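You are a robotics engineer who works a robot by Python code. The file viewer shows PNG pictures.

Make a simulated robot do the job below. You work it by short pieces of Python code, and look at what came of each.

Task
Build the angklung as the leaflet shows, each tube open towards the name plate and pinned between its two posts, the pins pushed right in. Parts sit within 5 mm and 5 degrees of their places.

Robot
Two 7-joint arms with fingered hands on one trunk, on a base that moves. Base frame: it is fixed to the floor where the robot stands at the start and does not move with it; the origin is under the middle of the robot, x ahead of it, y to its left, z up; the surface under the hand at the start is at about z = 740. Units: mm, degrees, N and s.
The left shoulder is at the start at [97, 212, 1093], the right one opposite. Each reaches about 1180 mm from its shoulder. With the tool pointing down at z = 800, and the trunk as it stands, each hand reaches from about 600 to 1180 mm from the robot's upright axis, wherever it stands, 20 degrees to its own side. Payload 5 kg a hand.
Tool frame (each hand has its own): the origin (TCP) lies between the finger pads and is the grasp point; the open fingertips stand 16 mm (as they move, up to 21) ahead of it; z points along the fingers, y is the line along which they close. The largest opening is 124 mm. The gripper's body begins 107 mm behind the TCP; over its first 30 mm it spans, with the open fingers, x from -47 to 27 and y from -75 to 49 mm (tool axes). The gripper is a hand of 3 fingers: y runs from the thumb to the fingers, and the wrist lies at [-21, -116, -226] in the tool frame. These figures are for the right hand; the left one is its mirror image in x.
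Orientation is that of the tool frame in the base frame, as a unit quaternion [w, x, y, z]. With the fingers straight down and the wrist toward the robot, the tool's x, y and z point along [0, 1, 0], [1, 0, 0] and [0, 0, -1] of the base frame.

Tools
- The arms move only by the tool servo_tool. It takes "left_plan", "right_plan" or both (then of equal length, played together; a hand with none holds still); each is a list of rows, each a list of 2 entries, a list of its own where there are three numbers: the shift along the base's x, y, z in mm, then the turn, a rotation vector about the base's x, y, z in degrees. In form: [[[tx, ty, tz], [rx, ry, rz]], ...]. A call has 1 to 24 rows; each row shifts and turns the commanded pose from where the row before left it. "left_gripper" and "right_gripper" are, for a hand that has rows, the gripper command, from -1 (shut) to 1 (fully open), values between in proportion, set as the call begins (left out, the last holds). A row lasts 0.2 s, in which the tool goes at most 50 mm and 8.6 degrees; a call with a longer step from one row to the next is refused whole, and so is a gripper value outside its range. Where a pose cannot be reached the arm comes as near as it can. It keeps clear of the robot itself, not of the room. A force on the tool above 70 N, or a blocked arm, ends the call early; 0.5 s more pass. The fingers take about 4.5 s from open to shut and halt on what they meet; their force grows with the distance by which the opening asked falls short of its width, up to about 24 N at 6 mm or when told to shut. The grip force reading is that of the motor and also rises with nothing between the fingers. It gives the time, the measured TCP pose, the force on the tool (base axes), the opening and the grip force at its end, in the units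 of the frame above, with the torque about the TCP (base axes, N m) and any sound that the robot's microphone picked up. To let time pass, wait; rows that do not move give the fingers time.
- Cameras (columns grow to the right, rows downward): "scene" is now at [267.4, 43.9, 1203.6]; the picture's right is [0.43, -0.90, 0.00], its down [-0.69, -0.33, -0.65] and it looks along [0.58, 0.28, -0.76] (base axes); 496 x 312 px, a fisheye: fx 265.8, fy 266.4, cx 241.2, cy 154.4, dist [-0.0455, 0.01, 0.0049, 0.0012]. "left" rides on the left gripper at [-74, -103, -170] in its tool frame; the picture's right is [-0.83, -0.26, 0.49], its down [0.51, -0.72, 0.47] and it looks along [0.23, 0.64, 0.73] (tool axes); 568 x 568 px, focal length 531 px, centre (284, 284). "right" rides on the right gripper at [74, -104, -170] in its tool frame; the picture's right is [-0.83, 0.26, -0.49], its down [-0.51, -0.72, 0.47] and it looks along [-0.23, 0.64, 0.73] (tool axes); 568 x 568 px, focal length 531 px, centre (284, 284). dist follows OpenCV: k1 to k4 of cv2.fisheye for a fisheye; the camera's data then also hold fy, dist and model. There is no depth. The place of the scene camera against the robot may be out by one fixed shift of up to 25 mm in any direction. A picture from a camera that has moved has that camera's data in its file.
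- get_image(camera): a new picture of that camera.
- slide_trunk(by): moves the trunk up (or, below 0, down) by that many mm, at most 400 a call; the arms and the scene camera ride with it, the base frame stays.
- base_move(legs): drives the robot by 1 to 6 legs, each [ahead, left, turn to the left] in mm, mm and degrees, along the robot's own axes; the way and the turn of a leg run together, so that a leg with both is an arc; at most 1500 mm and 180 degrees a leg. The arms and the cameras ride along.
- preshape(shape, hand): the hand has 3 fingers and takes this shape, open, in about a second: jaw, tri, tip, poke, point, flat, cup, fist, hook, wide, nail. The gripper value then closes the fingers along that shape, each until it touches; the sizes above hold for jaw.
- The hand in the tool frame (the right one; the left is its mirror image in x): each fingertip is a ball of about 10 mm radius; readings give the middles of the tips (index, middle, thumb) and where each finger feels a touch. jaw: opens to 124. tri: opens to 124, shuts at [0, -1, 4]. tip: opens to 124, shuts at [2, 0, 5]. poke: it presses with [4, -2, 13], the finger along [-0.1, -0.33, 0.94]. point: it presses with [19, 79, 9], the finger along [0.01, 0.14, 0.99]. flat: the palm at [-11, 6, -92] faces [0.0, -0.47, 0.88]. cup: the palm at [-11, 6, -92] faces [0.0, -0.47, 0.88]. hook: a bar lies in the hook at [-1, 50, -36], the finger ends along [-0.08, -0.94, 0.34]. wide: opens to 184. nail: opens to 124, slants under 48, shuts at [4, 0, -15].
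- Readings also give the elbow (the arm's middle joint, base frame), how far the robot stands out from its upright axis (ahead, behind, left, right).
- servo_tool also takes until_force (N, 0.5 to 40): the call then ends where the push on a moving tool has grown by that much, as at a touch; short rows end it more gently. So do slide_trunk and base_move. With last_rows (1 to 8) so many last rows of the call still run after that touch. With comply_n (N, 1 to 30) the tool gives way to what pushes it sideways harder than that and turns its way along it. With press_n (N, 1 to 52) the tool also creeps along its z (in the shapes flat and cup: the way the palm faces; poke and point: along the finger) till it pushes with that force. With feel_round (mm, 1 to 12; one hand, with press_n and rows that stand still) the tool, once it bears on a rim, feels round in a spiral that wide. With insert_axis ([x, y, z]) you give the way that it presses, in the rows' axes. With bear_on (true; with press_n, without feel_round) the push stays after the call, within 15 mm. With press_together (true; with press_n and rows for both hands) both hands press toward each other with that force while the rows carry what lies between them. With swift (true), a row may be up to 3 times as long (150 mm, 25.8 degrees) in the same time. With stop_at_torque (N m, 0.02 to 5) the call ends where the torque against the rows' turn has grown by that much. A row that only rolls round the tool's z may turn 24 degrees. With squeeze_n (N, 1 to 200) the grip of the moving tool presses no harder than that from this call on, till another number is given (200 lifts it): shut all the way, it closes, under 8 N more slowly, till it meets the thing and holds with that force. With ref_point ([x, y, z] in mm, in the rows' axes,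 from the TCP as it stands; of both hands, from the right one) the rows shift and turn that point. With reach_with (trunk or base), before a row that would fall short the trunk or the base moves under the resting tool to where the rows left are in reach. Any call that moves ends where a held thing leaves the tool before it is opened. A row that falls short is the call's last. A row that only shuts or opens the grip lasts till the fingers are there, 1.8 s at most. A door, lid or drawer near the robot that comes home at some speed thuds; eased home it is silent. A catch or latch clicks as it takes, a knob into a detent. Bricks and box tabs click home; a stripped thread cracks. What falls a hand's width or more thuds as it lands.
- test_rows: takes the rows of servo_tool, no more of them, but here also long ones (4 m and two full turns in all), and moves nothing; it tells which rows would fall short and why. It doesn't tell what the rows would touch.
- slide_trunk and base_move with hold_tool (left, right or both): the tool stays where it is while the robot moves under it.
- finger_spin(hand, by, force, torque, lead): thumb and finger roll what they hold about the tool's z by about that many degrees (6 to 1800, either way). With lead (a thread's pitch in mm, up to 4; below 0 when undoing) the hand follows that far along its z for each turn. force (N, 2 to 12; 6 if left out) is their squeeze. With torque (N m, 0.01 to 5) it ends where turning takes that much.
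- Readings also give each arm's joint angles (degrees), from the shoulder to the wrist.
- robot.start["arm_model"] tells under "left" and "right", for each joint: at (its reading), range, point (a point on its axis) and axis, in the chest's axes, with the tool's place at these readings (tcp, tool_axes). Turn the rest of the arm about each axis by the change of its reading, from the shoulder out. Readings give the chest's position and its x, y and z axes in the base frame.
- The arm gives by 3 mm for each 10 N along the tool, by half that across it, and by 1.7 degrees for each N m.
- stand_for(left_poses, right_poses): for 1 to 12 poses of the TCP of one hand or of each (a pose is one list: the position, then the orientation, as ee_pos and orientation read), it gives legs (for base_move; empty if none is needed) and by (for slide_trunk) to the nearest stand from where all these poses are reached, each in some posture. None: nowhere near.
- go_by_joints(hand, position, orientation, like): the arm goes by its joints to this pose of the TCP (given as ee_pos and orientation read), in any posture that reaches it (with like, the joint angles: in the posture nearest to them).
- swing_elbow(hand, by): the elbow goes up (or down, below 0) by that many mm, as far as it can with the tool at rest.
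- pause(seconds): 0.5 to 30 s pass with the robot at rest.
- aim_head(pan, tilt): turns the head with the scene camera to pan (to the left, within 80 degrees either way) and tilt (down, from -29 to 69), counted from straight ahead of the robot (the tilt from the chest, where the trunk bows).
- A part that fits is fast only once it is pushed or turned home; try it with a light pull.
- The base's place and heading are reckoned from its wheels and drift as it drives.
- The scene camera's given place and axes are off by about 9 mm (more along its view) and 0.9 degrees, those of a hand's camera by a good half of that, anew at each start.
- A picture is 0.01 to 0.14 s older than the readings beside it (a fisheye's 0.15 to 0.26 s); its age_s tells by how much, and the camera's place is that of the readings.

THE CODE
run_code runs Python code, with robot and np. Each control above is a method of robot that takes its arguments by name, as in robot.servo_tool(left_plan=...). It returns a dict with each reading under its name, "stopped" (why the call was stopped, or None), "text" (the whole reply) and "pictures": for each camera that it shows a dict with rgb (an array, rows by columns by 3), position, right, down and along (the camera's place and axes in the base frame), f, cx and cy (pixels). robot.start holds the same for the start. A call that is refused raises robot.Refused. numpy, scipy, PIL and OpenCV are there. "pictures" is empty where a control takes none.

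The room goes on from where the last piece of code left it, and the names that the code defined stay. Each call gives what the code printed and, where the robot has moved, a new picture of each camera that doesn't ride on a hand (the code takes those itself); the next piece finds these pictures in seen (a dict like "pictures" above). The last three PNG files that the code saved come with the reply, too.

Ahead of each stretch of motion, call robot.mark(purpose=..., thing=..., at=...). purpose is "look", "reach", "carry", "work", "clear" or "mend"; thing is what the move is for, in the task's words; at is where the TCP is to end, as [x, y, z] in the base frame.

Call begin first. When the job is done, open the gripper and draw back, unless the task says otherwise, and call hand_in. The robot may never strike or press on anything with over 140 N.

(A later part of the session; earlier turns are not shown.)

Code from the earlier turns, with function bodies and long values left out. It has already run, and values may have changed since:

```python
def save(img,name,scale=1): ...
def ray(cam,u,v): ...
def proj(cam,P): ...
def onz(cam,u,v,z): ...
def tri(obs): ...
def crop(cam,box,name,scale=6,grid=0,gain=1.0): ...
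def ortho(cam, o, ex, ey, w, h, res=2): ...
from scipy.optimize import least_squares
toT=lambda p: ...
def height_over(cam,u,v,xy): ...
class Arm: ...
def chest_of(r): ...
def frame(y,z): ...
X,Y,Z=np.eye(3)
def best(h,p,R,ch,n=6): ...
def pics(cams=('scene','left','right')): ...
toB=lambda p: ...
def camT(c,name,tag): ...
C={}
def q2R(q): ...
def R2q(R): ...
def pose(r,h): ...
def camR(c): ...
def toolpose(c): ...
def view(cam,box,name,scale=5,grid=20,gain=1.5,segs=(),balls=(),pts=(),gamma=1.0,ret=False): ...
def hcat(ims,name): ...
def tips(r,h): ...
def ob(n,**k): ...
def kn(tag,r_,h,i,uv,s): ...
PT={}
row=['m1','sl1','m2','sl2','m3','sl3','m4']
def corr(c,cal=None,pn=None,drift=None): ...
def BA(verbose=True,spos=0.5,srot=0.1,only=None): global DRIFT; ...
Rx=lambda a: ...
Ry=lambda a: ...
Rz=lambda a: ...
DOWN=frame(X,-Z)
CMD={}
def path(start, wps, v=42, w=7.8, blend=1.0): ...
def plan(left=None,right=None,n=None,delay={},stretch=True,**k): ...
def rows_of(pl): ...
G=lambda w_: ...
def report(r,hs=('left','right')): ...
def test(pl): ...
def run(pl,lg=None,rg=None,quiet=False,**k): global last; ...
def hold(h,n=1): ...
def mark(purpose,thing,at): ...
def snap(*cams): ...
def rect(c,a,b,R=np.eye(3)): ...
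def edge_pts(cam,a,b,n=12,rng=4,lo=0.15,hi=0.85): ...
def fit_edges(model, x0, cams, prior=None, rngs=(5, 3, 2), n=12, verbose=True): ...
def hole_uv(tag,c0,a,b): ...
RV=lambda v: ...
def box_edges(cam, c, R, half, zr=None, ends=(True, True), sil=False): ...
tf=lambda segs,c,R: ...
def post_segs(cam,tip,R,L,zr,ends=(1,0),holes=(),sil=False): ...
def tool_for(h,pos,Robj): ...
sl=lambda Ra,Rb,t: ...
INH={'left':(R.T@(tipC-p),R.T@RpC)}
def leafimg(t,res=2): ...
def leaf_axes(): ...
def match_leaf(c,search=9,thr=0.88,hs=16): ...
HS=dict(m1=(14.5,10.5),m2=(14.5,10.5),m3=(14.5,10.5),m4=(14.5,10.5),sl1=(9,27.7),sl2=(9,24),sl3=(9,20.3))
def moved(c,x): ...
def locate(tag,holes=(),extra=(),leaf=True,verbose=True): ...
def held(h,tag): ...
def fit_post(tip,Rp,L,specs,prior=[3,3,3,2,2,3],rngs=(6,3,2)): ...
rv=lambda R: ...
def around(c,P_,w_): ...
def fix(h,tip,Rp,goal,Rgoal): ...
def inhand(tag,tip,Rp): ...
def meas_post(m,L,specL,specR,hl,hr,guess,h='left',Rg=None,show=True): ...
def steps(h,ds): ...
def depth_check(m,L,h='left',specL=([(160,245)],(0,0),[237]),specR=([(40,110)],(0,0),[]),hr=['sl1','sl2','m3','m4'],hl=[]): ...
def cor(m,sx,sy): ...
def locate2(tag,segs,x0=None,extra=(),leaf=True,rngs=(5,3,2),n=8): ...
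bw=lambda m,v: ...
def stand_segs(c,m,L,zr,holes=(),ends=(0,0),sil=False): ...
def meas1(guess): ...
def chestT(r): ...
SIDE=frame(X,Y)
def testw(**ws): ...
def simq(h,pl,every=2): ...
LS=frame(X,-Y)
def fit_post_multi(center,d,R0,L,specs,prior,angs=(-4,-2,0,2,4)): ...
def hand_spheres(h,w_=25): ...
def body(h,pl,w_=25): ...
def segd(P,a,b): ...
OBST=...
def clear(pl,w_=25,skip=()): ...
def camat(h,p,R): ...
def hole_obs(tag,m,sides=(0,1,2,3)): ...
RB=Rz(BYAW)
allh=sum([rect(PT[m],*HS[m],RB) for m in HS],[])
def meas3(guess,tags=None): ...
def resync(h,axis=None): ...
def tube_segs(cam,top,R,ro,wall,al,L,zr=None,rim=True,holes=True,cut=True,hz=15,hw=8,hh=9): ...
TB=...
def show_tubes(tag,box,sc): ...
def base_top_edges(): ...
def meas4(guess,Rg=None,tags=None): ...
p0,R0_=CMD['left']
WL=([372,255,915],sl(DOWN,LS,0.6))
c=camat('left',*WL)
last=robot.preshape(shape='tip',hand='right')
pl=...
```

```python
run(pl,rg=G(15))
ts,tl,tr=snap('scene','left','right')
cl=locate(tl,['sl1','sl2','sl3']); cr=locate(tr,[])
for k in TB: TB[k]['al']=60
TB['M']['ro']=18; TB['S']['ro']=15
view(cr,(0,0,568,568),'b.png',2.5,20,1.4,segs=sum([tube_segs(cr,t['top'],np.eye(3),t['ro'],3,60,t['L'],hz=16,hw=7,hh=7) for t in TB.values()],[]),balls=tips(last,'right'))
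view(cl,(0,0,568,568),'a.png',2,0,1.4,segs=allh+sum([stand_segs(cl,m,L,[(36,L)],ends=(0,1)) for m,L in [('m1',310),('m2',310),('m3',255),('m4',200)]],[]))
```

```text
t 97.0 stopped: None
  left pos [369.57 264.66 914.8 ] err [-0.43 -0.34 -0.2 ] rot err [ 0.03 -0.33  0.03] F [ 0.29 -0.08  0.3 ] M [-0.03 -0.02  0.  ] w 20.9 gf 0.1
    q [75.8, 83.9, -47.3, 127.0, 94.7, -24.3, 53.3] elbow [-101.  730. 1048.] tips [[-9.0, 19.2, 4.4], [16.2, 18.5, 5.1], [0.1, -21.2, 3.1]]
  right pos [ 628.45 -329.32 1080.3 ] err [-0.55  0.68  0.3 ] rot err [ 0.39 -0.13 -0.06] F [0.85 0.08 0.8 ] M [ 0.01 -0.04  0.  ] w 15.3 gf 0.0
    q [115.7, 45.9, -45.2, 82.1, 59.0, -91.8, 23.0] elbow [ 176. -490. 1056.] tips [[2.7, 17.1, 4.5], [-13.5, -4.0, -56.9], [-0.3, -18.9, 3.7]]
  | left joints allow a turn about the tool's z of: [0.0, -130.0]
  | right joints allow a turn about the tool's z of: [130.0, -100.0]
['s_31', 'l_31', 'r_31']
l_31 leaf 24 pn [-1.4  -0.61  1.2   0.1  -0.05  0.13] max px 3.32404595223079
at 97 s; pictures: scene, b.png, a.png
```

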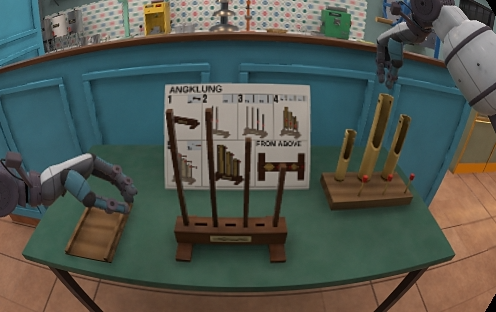

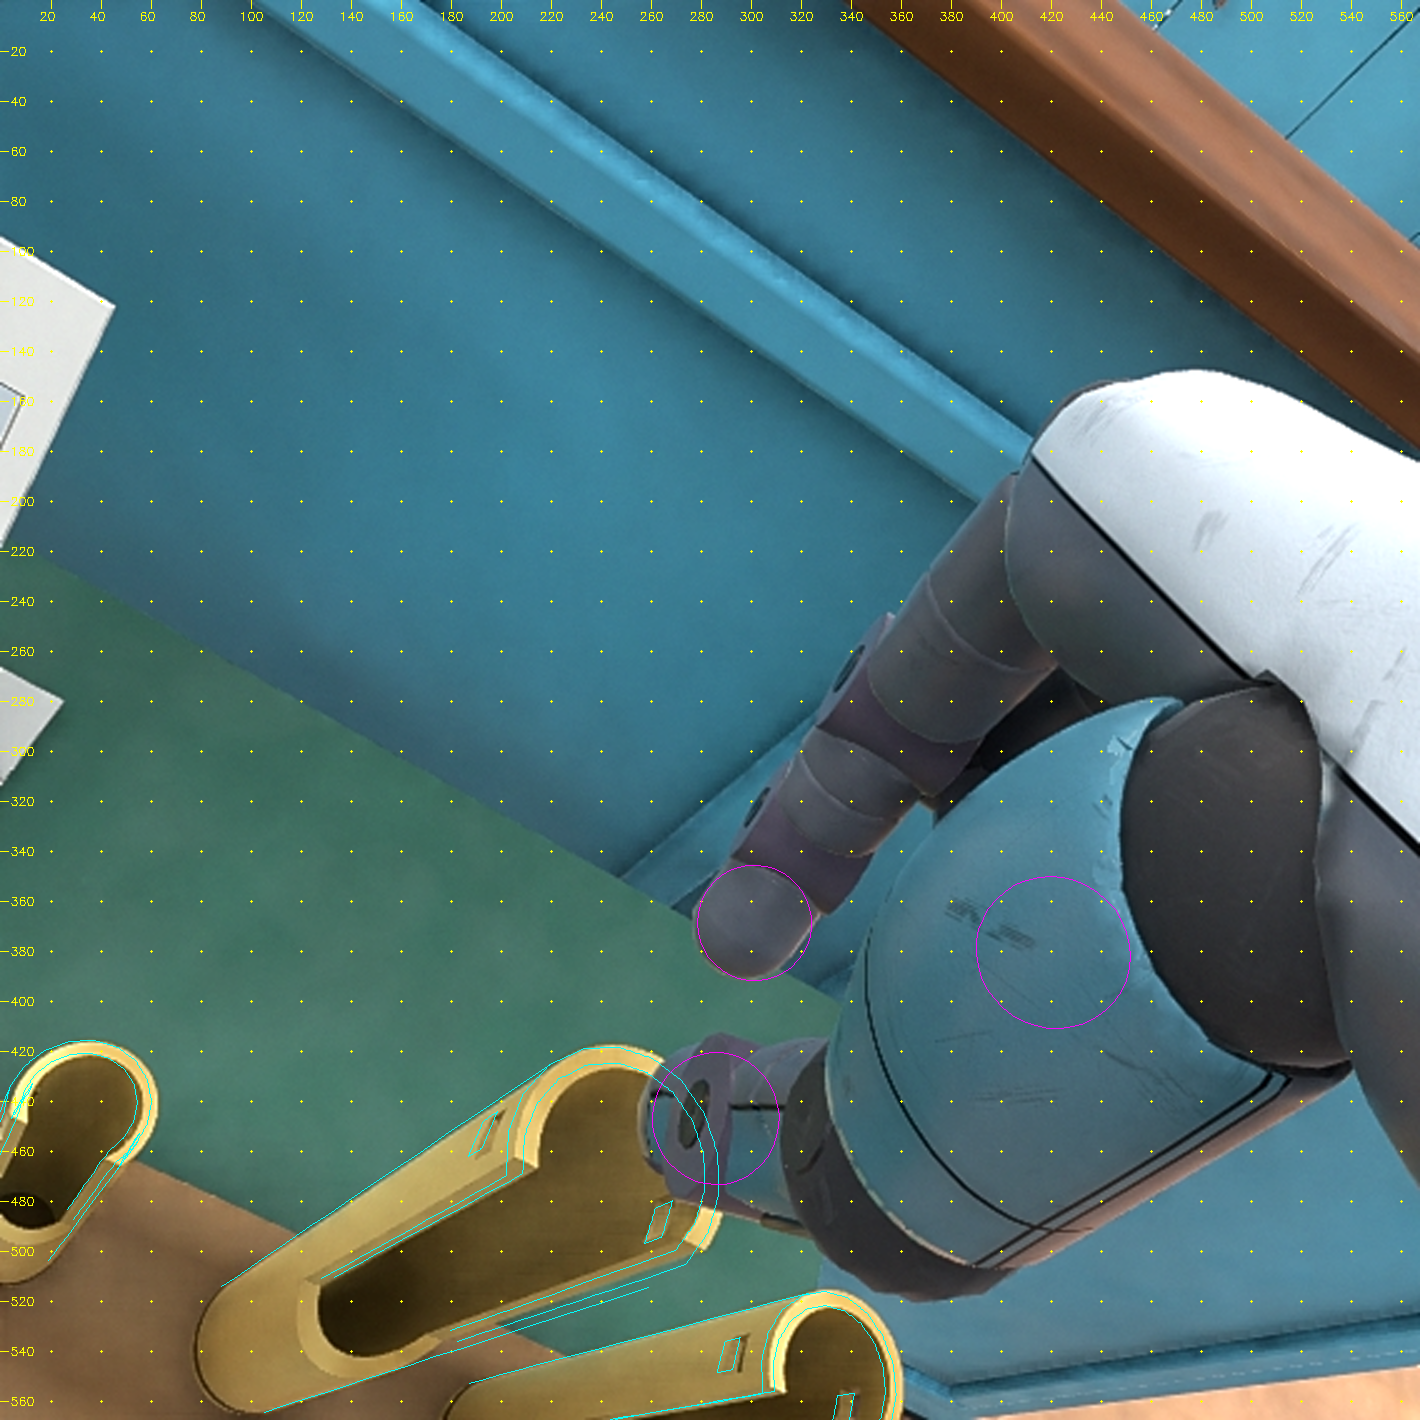

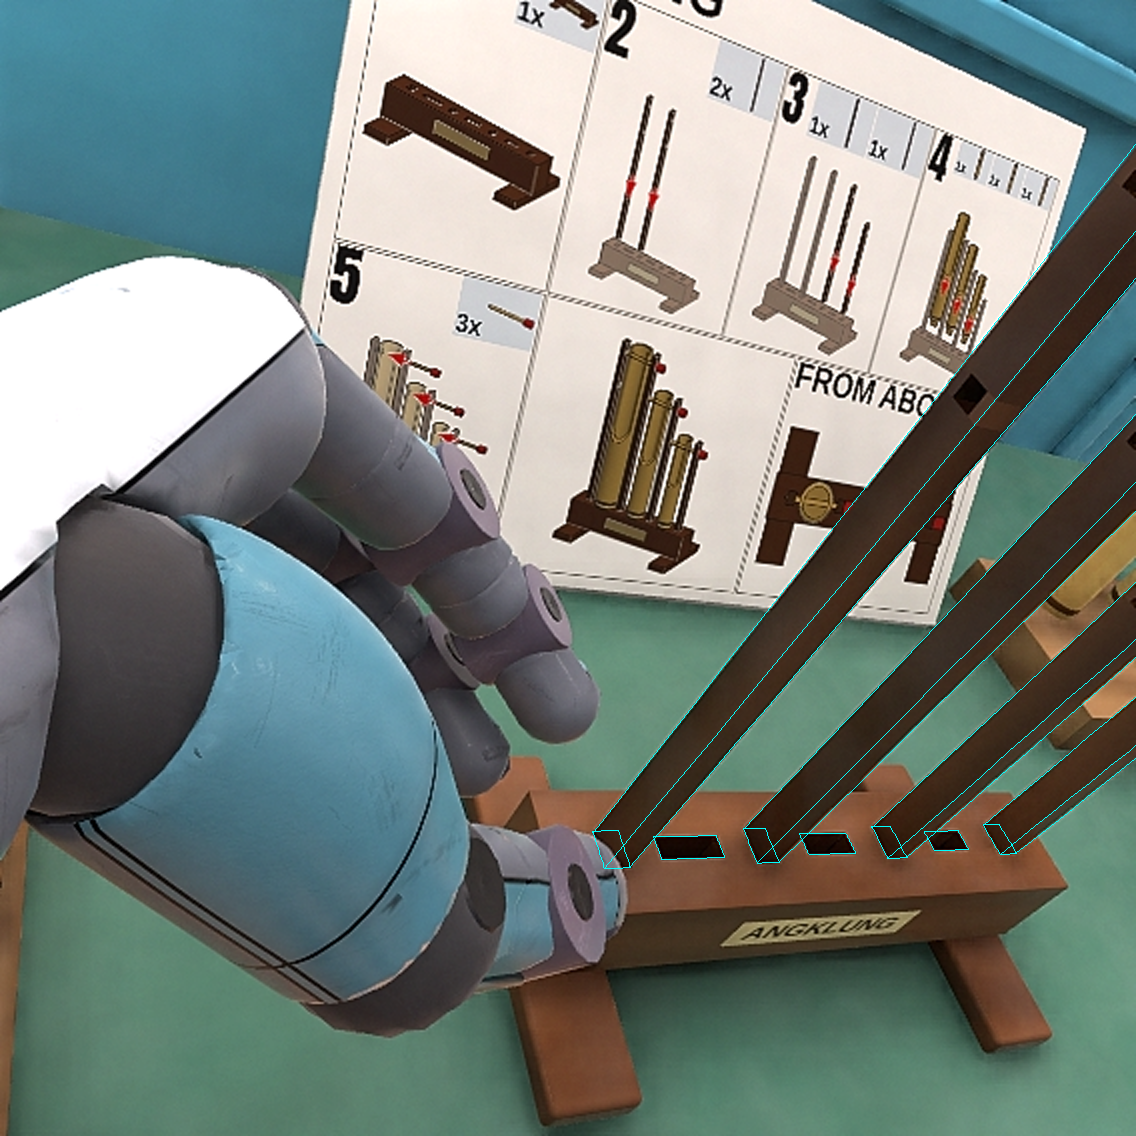

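```python
def tube_model(cam,top,R,ro,L,d,zr=None,parts='srch',wall=3,arc=None,hz=16,hw=7):
    o=R.T@(cam['position']-top); az=np.arctan2(o[1],o[0]); dd=np.arccos(min(1,ro/np.hypot(o[0],o[1]))); S_=[]
    P_=lambda r_,a,z:[r_*np.cos(a),r_*np.sin(a),z]
    A=lambda r_:np.arccos(-d/r_)
    if 's' in parts:
        for z0,z1 in (zr or [(0,L*0.42),(L*0.55,L)]):
            for s in(-1,1):
                a=(az+s*dd+np.pi)%(2*np.pi)-np.pi
                if z1<L*0.5: a=np.clip(a,-A(ro),A(ro))
                S_.append((P_(ro,a,-z0),P_(ro,a,-z1)))
    if 'r' in parts:
        for r_ in (ro,ro-wall):
            aa=np.linspace(-A(r_),A(r_),17)
            S_+=[(P_(r_,aa[i],0),P_(r_,aa[i+1],0)) for i in range(16) if arc is None or any(lo<=np.degrees(aa[i]+aa[i+1])/2<=hi for lo,hi in arc)]
    if 'c' in parts:
        for s in(-1,1):
            S_.append((P_(ro-wall,s*A(ro-wall),0),P_(ro-wall,s*A(ro-wall),-L*0.42)))
            S_.append((P_(ro,s*A(ro),0),P_(ro,s*A(ro),-L*0.42)))
    if 'h' in parts:
        for s in(-1,1): S_+=rect([0,s*np.sqrt((ro if s*o[1]>0 else ro-wall)**2-hw*hw/4),-hz],hw,hw,Rx(90))
    if 'n' in parts:
        s=np.sign(o[1]); S_+=rect([0,s*np.sqrt(ro**2-hw*hw/4),-hz],hw,hw,Rx(90))
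    if 'b' in parts:
        aa=np.linspace(az-dd,az+dd,9); S_+=[(P_(ro,aa[i],-L),P_(ro,aa[i+1],-L)) for i in range(8)]
    return np.array(S_,float)
c=corr('r_31')
for u in [(214.5,466.5),(207,463),(274.5,496),(282.5,499.5)]: print(onz(c,*u,1042))
TB['B']['top']=np.array([610.7,-330.8,1042.]);TB['M']['top']=np.array([610.5,-415,987.]);TB['S']['top']=np.array([609.3,-244.7,932.])
x_all={}
for k,arc,parts in [('B',[(0,130),(-130,-95)],'rchs'),('M',None,'rn'),('S',None,'r')]:
    t=TB[k]
    f=lambda x,i:tf(tube_model(c,t['top'],np.eye(3),t['ro']+x[6],t['L'],t['ro']*0.45+x[7],parts=parts,arc=arc),t['top']+x[:3],RV(x[3:6]))
    x=fit_edges(f,np.zeros(8),[c],prior=[3,3,.3,.3,.3,3,.5,1.5],n=4,rngs=(3,2,2)); x_all[k]=f(x,0); print(k,t['top']+x[:3])
view(c,(0,400,380,568),'a.png',4.2,0,1.3,segs=sum(x_all.values(),[]))
print(toolpose(C['r_31'])[0],CMD['right'][0],proj(c,PT['leafTR']))
```

```text
[ 602.6  -315.45 1042.  ]
[ 602.5  -311.76 1042.  ]
[ 602.83 -346.24 1042.  ]
[ 603.03 -350.44 1042.  ]
fit [-0.14  0.98  0.22  0.46  0.7   0.15 -0.53 -0.76] median px 0.5451131058404747
B [ 610.56 -329.82 1042.22]
fit [ 0.6  -0.05  0.2   0.05 -0.09  2.86 -0.26  0.45] median px 0.539757622895455
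M [ 611.1  -415.05  987.2 ]
fit [ 0.38 -0.74  0.07  0.01 -0.04  0.44  0.03  0.3 ] median px 0.2247711000111458
S [ 609.68 -245.44  932.07]
[ 628.81 -327.8  1080.86] [ 629. -330. 1080.] [ 45.24 121.59]
at 97 s; pictures: a.png
```

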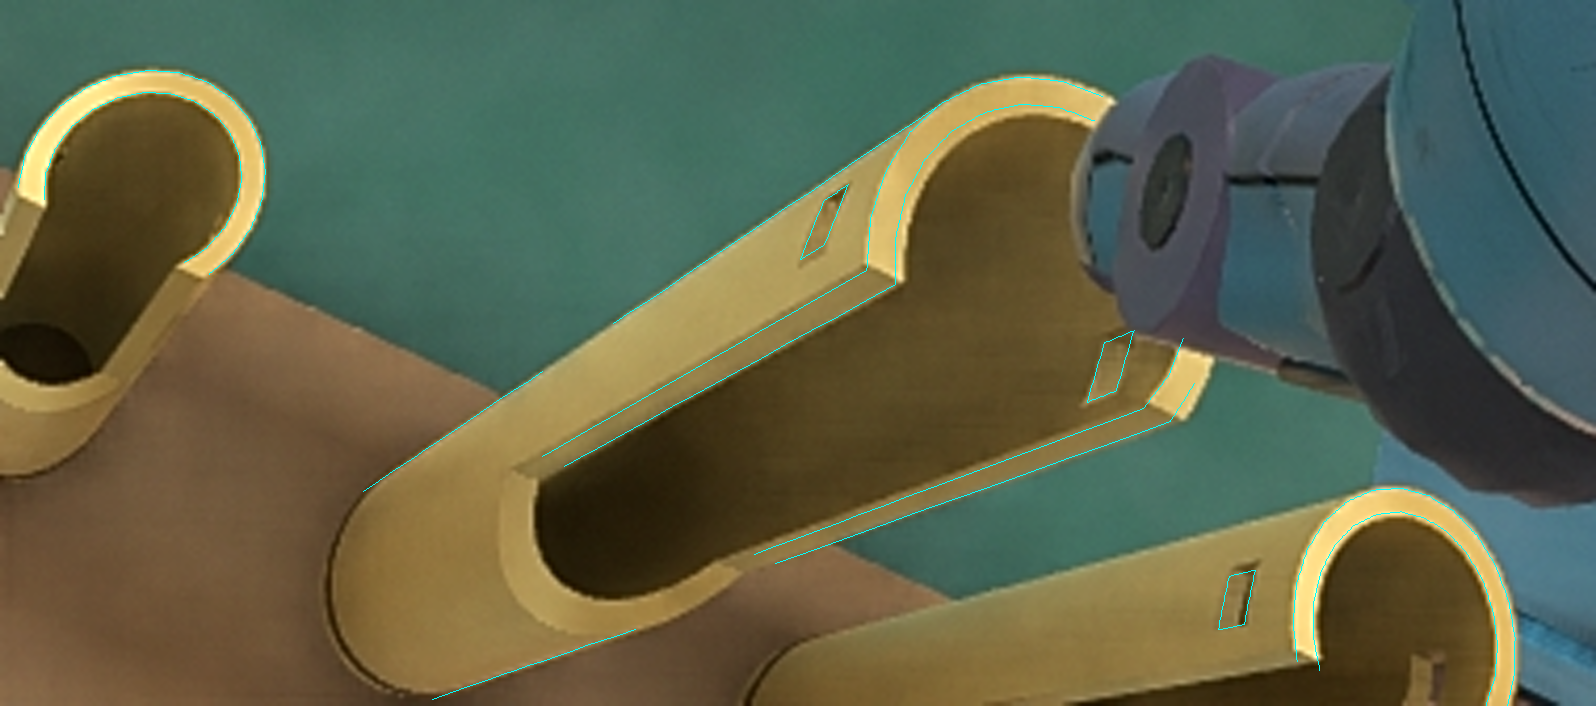

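```python
TB['B'].update(wall=3.5,d=8.3,top=np.array([611,-331,1042.]));TB['M'].update(wall=3.3,d=7.2,top=np.array([611,-415.3,987.]));TB['S'].update(wall=3,d=6,top=np.array([609.7,-245.4,932.]))
p0,_=CMD['right']
r=run(plan(right=[(p0+[2,-3.7,-18],Rz(0.6)@DOWN),(p0+[2,-3.7,-46.5],None)],v=11))
tr,=snap('right'); a=view(corr(tr),(160,300,380,500),'',3.5,0,1.4,ret=True)
if np.linalg.norm(last['right_wrist_force'])<2.5:
    run(hold('right',1),rg=-1,squeeze_n=20)
ts,tr=snap('scene','right')
hcat([a,view(corr(tr),(160,300,380,500),'',3.5,0,1.4,ret=True)],'a.png')
view(corr(ts),(310,30,450,220),'b.png',6,0,1.4)
```

```text
t 98.9 stopped: None
  right pos [ 631.87 -333.07 1033.7 ] err [0.87 0.63 0.2 ] rot err [ 0.23 -0.11 -0.25] F [-0.89  0.14  0.2 ] M [-0.02  0.01  0.01] w 15.3 gf 0.0
    q [111.2, 47.2, -44.8, 83.8, 58.3, -88.5, 23.1] elbow [ 166. -503. 1033.] tips [[2.7, 17.1, 4.5], [-13.5, -4.0, -56.9], [-0.3, -18.9, 3.7]]
  | right joints allow a turn about the tool's z of: [140.0, -100.0]
['r_32']
t 100.4 stopped: None
  right pos [ 631.38 -332.21 1033.7 ] err [0.38 1.49 0.2 ] rot err [ 0.23 -0.11 -0.32] F [-0.2   0.78  0.  ] M [ 0.03 -0.02 -0.05] w 3.8 gf 19.9
    q [111.2, 47.2, -44.9, 83.9, 58.2, -88.4, 23.2] elbow [ 166. -503. 1033.] tips [[4.1, 10.3, 3.2], [-13.6, -4.2, -64.7], [-0.1, -9.6, 2.8]]
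  | left_mean force: [-0.02, -0.03, -0.05]
  | right_mean force: [-0.06, 0.12, 0.34]
  | right_touch: [[2.8, 3.7, 4.2], -, [-0.7, -0.5, 3.3]]
  | right joints allow a turn about the tool's z of: [140.0, -100.0]
['s_33', 'r_33']
at 100 s; pictures: scene, a.png, b.png
```

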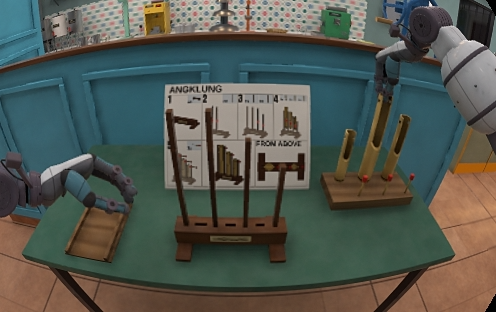

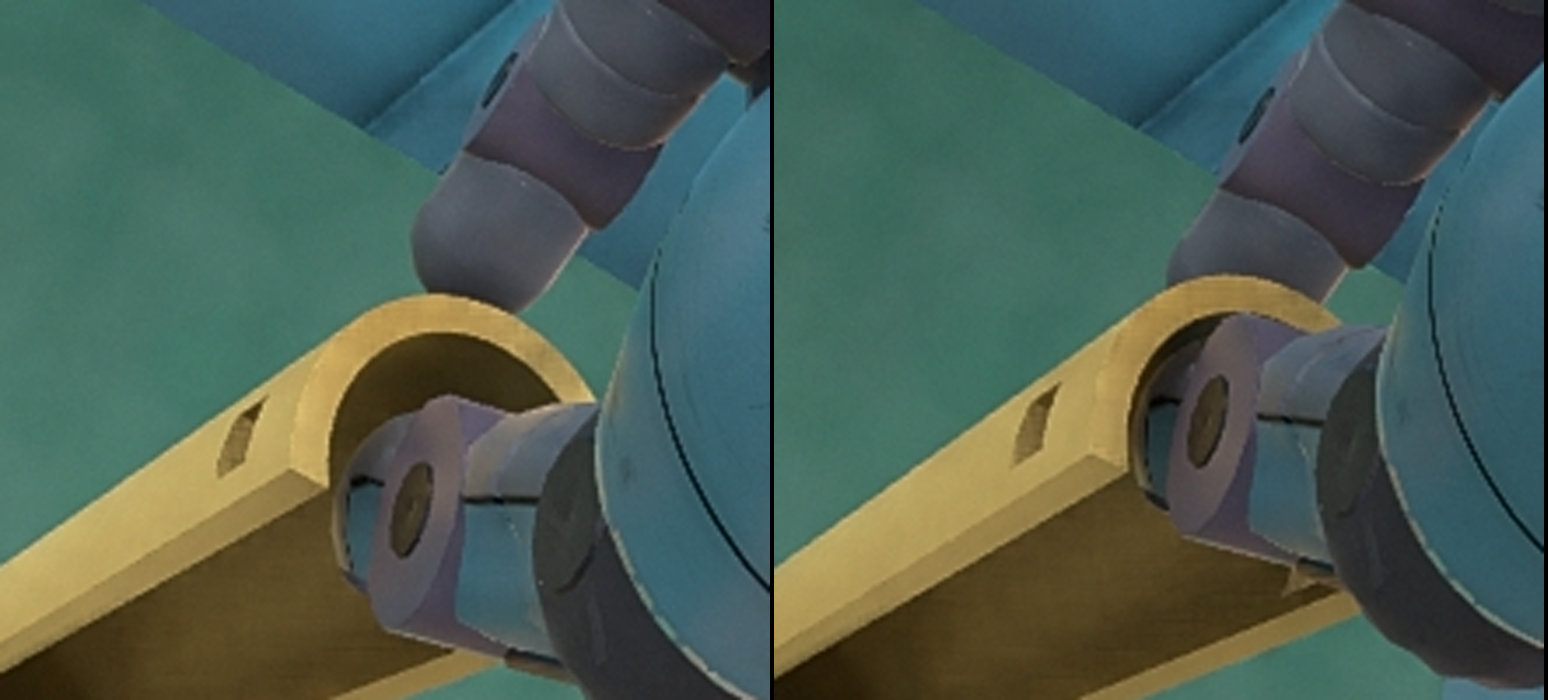

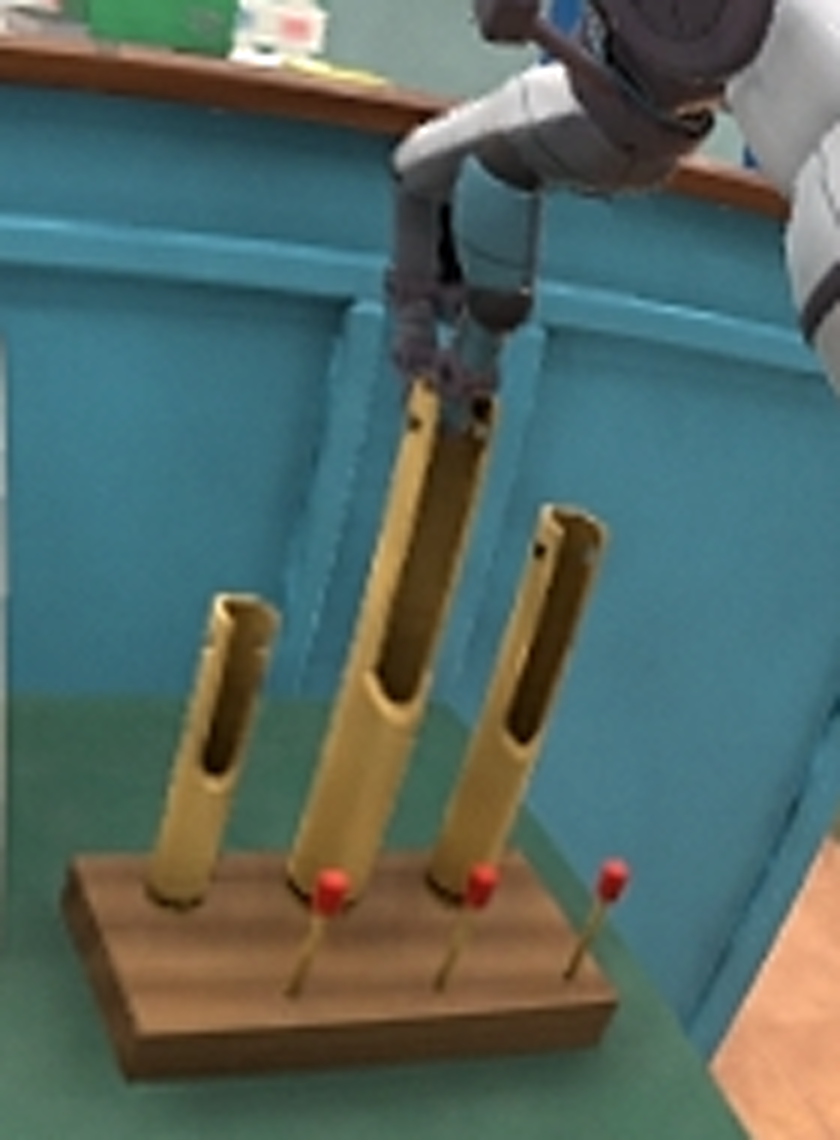

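```python
mark('carry','large tube',PT['sl1']+[19,0,264])
p0,_=CMD['right']
r=run(plan(right=[(p0+[0,0,28],None,9),(p0+[-25,0,100],None,28)]))
ts,tl,tr=snap('scene','left','right')
cs=locate(ts,[]); cr=locate(tr,[])
view(cr,(0,300,380,568),'a.png',4,20,1.4)
view(cs,(310,20,450,220),'b.png',6,10,1.4)
```

```text
t 102.4 stopped: None
  right pos [ 606.2  -332.08 1135.8 ] err [0.2  1.62 2.3 ] rot err [ 0.25  0.05 -0.25] F [-0.69 -0.23 -0.9 ] M [ 0.03 -0.03  0.01] w 3.6 gf 20.1
    q [119.7, 46.3, -44.4, 82.6, 61.1, -96.5, 22.6] elbow [ 173. -495. 1083.] tips [[5.9, 10.1, 5.0], [-14.2, -2.6, -70.8], [-0.4, -7.4, 2.7]]
  | right_touch: [[3.3, 3.0, 4.0], -, [2.3, -0.9, 3.8]]
  | right joints allow a turn about the tool's z of: [120.0, -90.0]
['s_34', 'l_34', 'r_34']
s_34 leaf 16 pn [-0.32 -0.15 -0.05 -0.01  0.08 -0.03] max px 0.30051460363574733
at 102 s; pictures: scene, a.png, b.png
```

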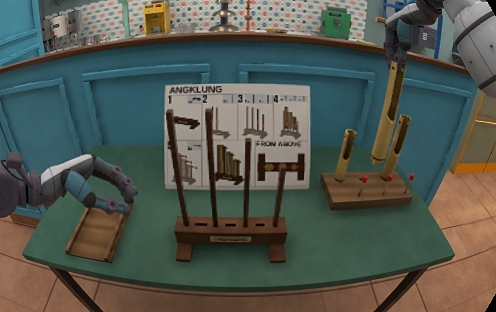

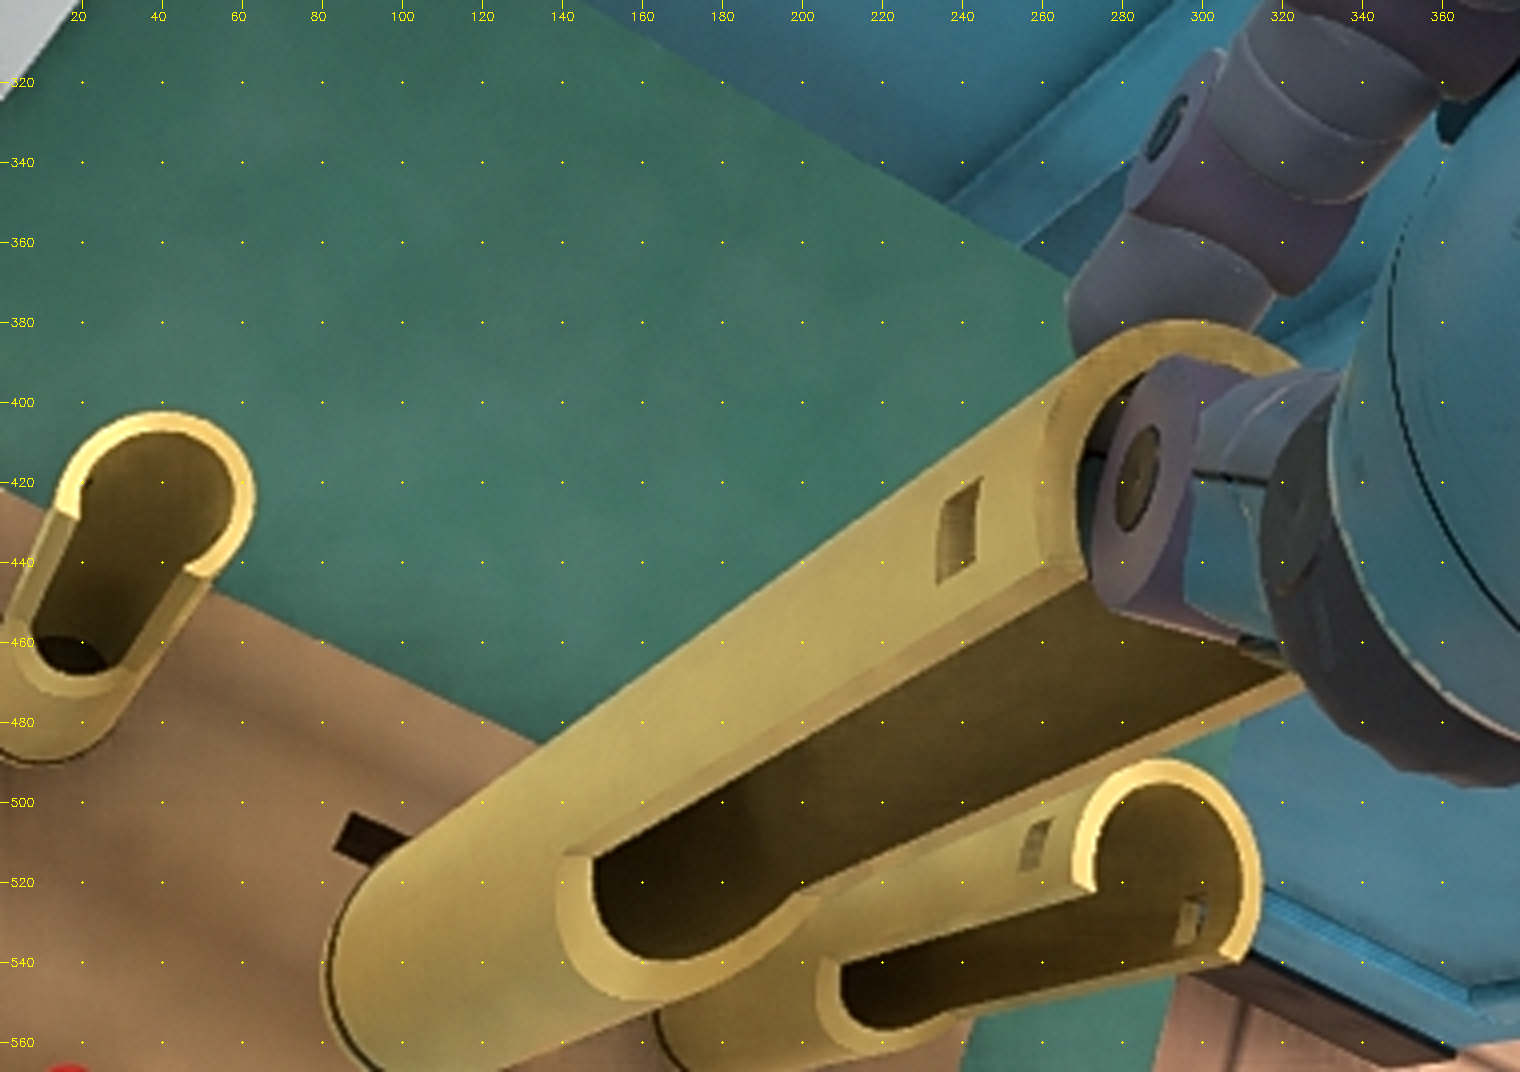

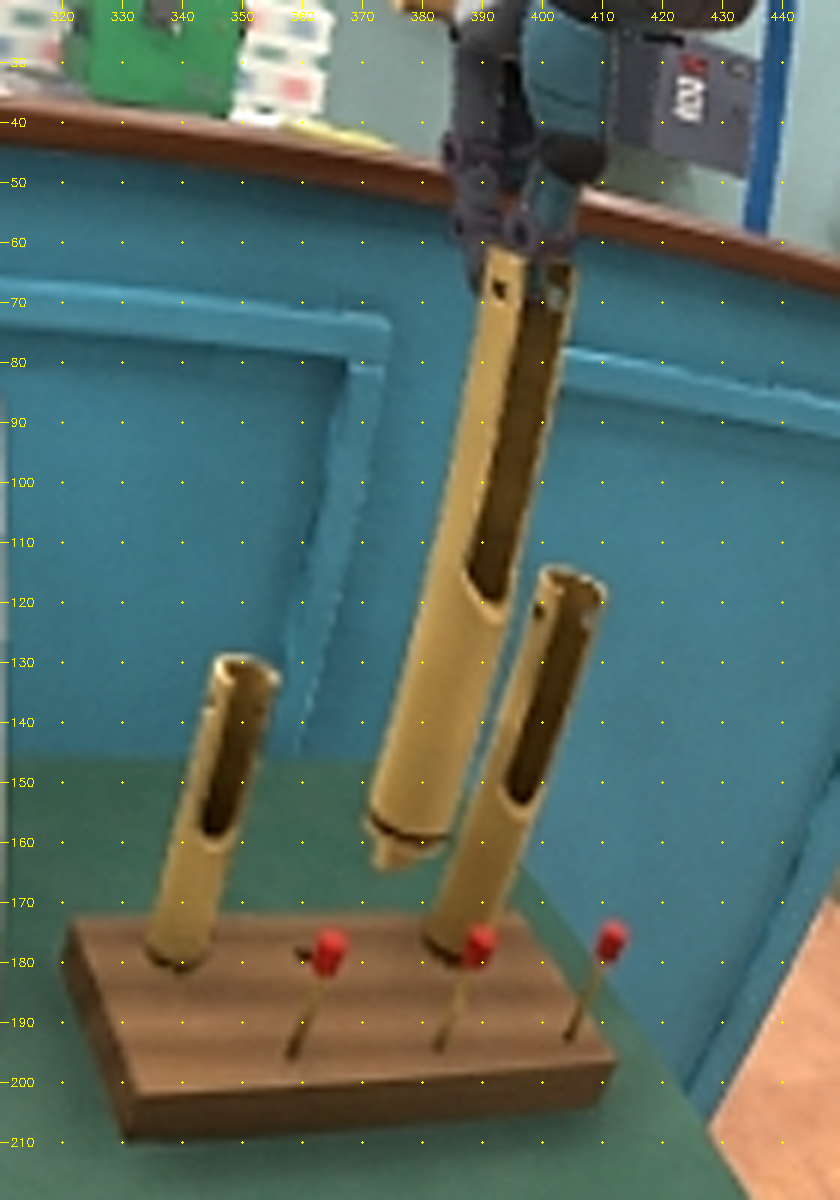

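```python
def fit_tube(k,top,R,specs,prior=[4,4,2,2,2,8],rngs=(6,4,3,2),verbose=True):
    t=TB[k]
    for rg in rngs:
        sg=[tube_model(c,top,R,t['ro'],t['L'],t['d'],wall=t['wall'],**kw) for c,kw in specs]
        x=fit_edges(lambda x,i:tf(sg[i],top+x[:3],RV(x[3:6])@R),np.zeros(6),[s[0] for s in specs],prior=prior,rngs=(rg,),n=6,verbose=False)
        top,R=top+x[:3],RV(x[3:6])@R
    if verbose: print(k,'top',top,'bottom',top+R@[0,0,-t['L']],'rot',rv(R@RB.T))
    return top,R,[tf(s,top,R) for s in sg]
def tube_pts(k,c,obs,top0,R0=np.eye(3),prior=[5,5,1.5,2,2,30]):
    t=TB[k]; ro,ri,d=t['ro'],t['ro']-t['wall'],t['d']
    M=dict(li=[-d,np.sqrt(ri*ri-d*d),0],lo=[-d,np.sqrt(ro*ro-d*d),0],ri=[-d,-np.sqrt(ri*ri-d*d),0],ro=[-d,-np.sqrt(ro*ro-d*d),0],hl=[0,ro-0.3,-16],bot=[0,0,-t['L']+4],top=[0,0,0])
    f=lambda x:np.r_[np.concatenate([proj(c,top0+x[:3]+RV(x[3:])@R0@M[n])-u for n,u in obs.items()]),x/prior]
    x=least_squares(f,np.zeros(6)).x; return top0+x[:3],RV(x[3:])@R0
p,R=toolpose(C[tr])
top,Rt=tube_pts('B',cr,dict(li=(271,444),lo=(261.5,441),hl=(239,432),bot=(112,543)),p+[-18,-3,8])
top,Rt,sg=fit_tube('B',top,Rt,[(cr,dict(parts='srcnb',arc=[(15,130)])),(cs,dict(parts='s'))],rngs=(3,2,2))
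INH['right']=inhand(tr,top,Rt); print(INH['right'])
view(cr,(0,300,380,568),'a.png',4,0,1.4,segs=sg[0])
view(cs,(350,40,430,180),'b.png',9,0,1.4,segs=sg[1]+tf(box_edges(cs,top+Rt@[0,0,-272-8],Rt,[4,13,8])+[0,0,-280],top,Rt))
```

```text
B top [ 589.62 -334.98 1143.82] bottom [ 578.63 -333.1   872.05] rot [ 0.68  2.25 14.42]
(array([ -2.57, -15.89,  -8.67]), array([[ 0.24,  0.97, -0.  ],
       [ 0.97, -0.24,  0.04],
       [ 0.03, -0.01, -1.  ]]))
at 102 s; pictures: a.png, b.png
```

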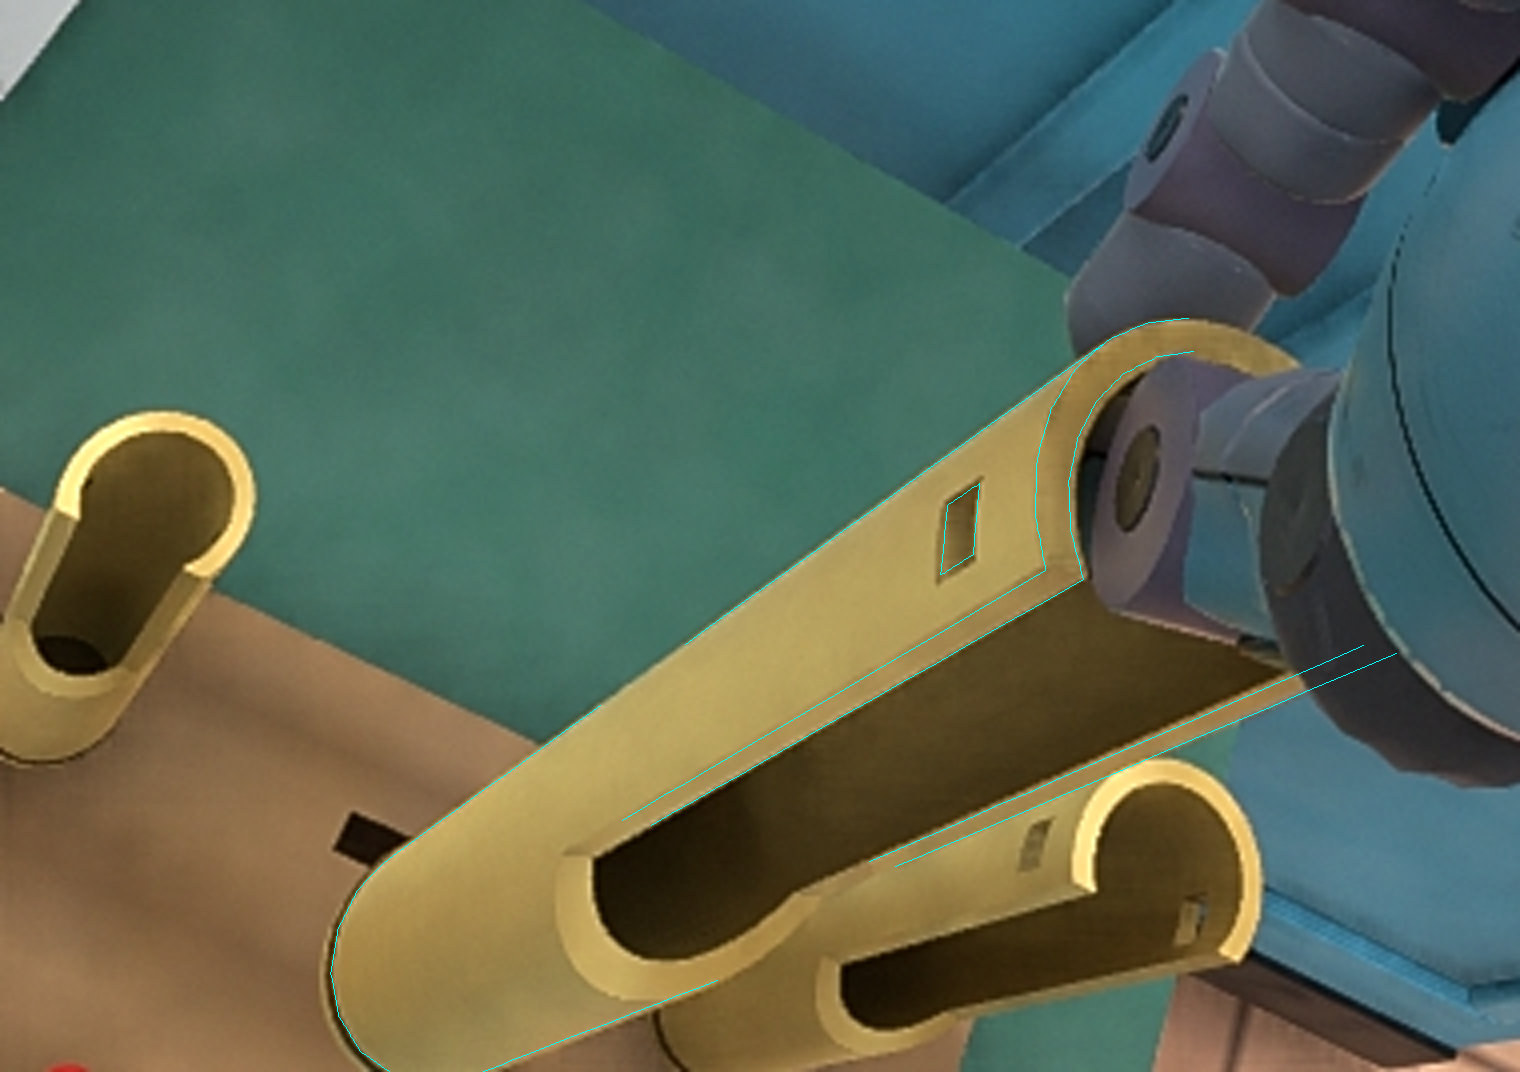

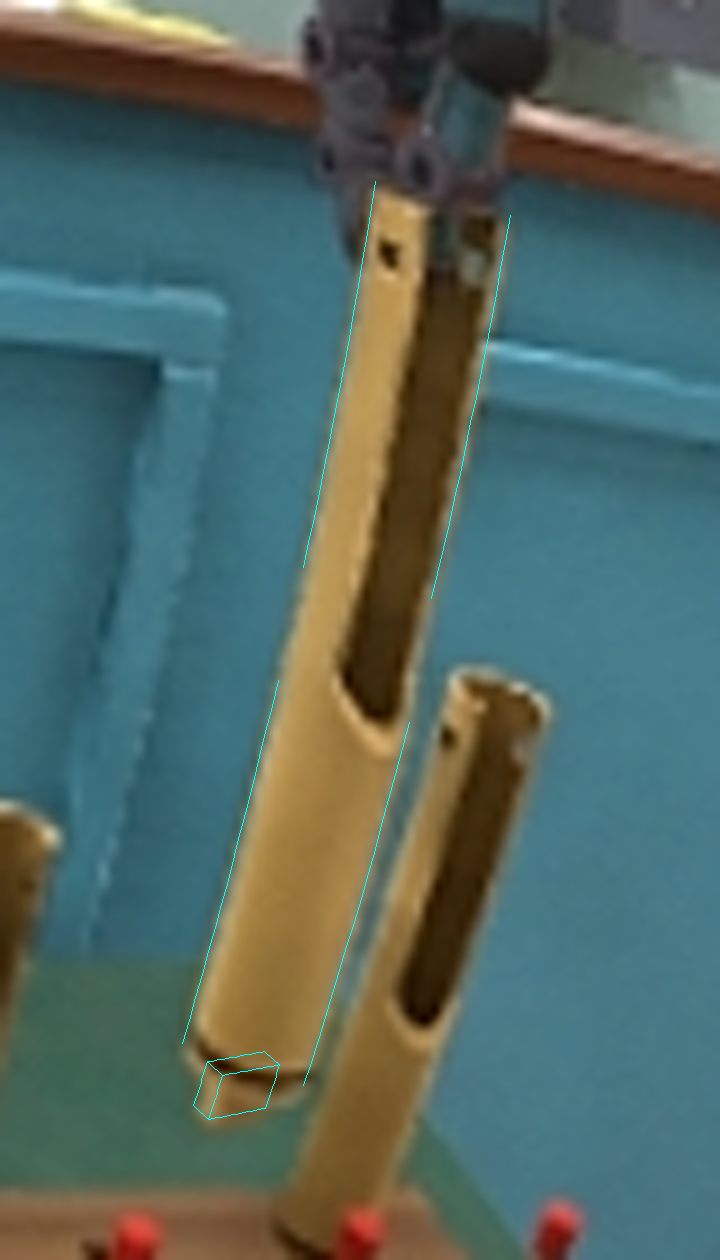

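```python
TB['B']['ro']=20.6; TB['B']['d']=8.2
del OBST['tB']
def tube_clear(pl,k):
    res={}
    for i,(p,R) in enumerate(zip(*pl['right'])):
        t=p+R@INH['right'][0]; ax=R@INH['right'][1]@Z; Pp=t-np.linspace(0,TB[k]['L'],20)[:,None]*ax
        for n,(a,b,r_) in OBST.items():
            d=segd(Pp,a,b).min()-r_-TB[k]['ro']
            if n not in res or d<res[n][0]: res[n]=(round(d),i)
    print(sorted([(v,n) for n,v in res.items()])[:6])
for i,yy in enumerate([-286.5,-371.5,-456.5]): OBST['pin%d'%i]=([538,yy,770],[538,yy,833],8)
wp=lambda top,v=42:tool_for('right',top,RB)+(v,)
pl=plan(right=[wp([520,-290,1146],30),wp([500,-100,1125]),wp([495,100,1100]),wp([470,134,1097],20)])
test(pl); clear(pl,4); tube_clear(pl,'B')
```

```text
17 rows: every row is in reach
right fingertips at the last pose, as now bent (base frame): [[443.0, 264.0, 1085.0], [428.0, 245.0, 1160.0], [425.0, 258.0, 1086.0]]
right [(40, 'p1', 17, 11), (45, 'p2', 16, 11), (99, 'p3', 12, 10), (133, 'tM', 0, 1)]
arms 195.0 (np.int64(17), np.int64(4), np.int64(10))
[((14, 4), 'pin0'), ((19, 17), 'base'), ((28, 17), 'p1'), ((28, 17), 'p2'), ((37, 1), 'pin1'), ((41, 0), 'tM')]
at 102 s; pictures: scene
```

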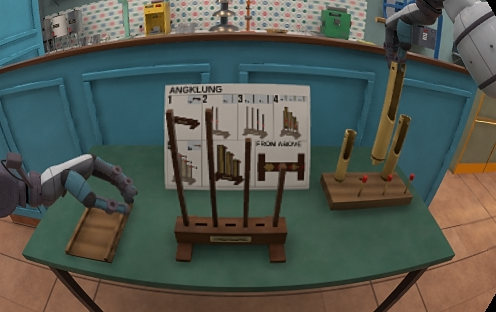

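```python
run(pl,squeeze_n=13)
def meas_tube(k,m,specR,specL,hl,tags=None,scene=True,init=None,rngs=(6,4,3,2)):
    ts,tl,tr=tags or snap('scene','left','right')
    cs=locate(ts,[],verbose=False); cl=locate(tl,hl); cr=locate(tr,[])
    top,Rt=init or held('right',tr)
    specs=[(cr,specR),(cl,specL)]+([(cs,dict(parts='s'))] if scene else [])
    top,Rt,sg=fit_tube(k,top,Rt,specs,rngs=rngs)
    old=INH['right']; INH['right']=inhand(tr,top,Rt); L=TB[k]['L']
    print('tab tip - slot',top+Rt@[0,0,-L-TAB]-PT[m],'top - slot',top-PT[m],'in hand',INH['right'][0],'change',rv(INH['right'][1]@old[1].T))
    tb=lambda c:tf(box_edges(c,top+Rt@[0,0,-L-TAB/2],Rt,[4,HS[m][1]/2-0.5,TAB/2])+[0,0,-L-TAB/2],top,Rt)
    view(cr,(0,250,420,568),'a.png',3.5,0,1.5,segs=sg[0]+allh)
    view(cl,(270,130,568,470),'b.png',4,0,1.6,segs=sg[1]+allh+tb(cl))
    return top,Rt
TAB=17
SRt=dict(parts='srcn',arc=[(15,130)]); SLt=dict(parts='sb',zr=[(150,210),(210,268)])
top,Rt=meas_tube('B','sl1',SRt,SLt,['sl1','sl2','sl3'])
```

```text
t 106.3 stopped: None
  right pos [ 485.86  134.66 1090.8 ] err [-0.48  2.07  1.88] rot err [ 0.32  0.08 -0.1 ] F [ 0.51 -0.04 -1.2 ] M [-0.04 -0.02  0.01] w 3.2 gf 13.1
    q [141.4, 18.0, -82.1, 98.9, 67.3, -102.0, 89.3] elbow [ 274. -282. 1225.] tips [[2.5, 9.9, 5.0], [-14.2, -2.6, -70.8], [0.8, -8.7, 2.5]]
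  | right_touch: [[2.8, 4.4, 3.6], -, [1.2, -1.0, 3.1]]
  | right joints allow a turn about the tool's z of: [120.0, -220.0]
['s_35', 'l_35', 'r_35']
l_35 leaf 22 pn [ 0.02  0.49 -0.53  0.09  0.02  0.1 ] max px 0.17369832963890988
r_35 leaf 20 pn [-0.27 -1.5  -0.86 -0.08  0.02 -0.09] max px 0.19194347839788864
B top [ 464.35  141.94 1106.5 ] bottom [461.85 135.8  834.58] rot [-1.3   0.52 -0.58]
tab tip - slot [38.25  1.48 22.75] top - slot [ 40.9    8.   311.66] in hand [  2.86 -21.51 -17.48] change [-0.05 -1.61  0.36]
at 106 s; pictures: scene, a.png, b.png
```

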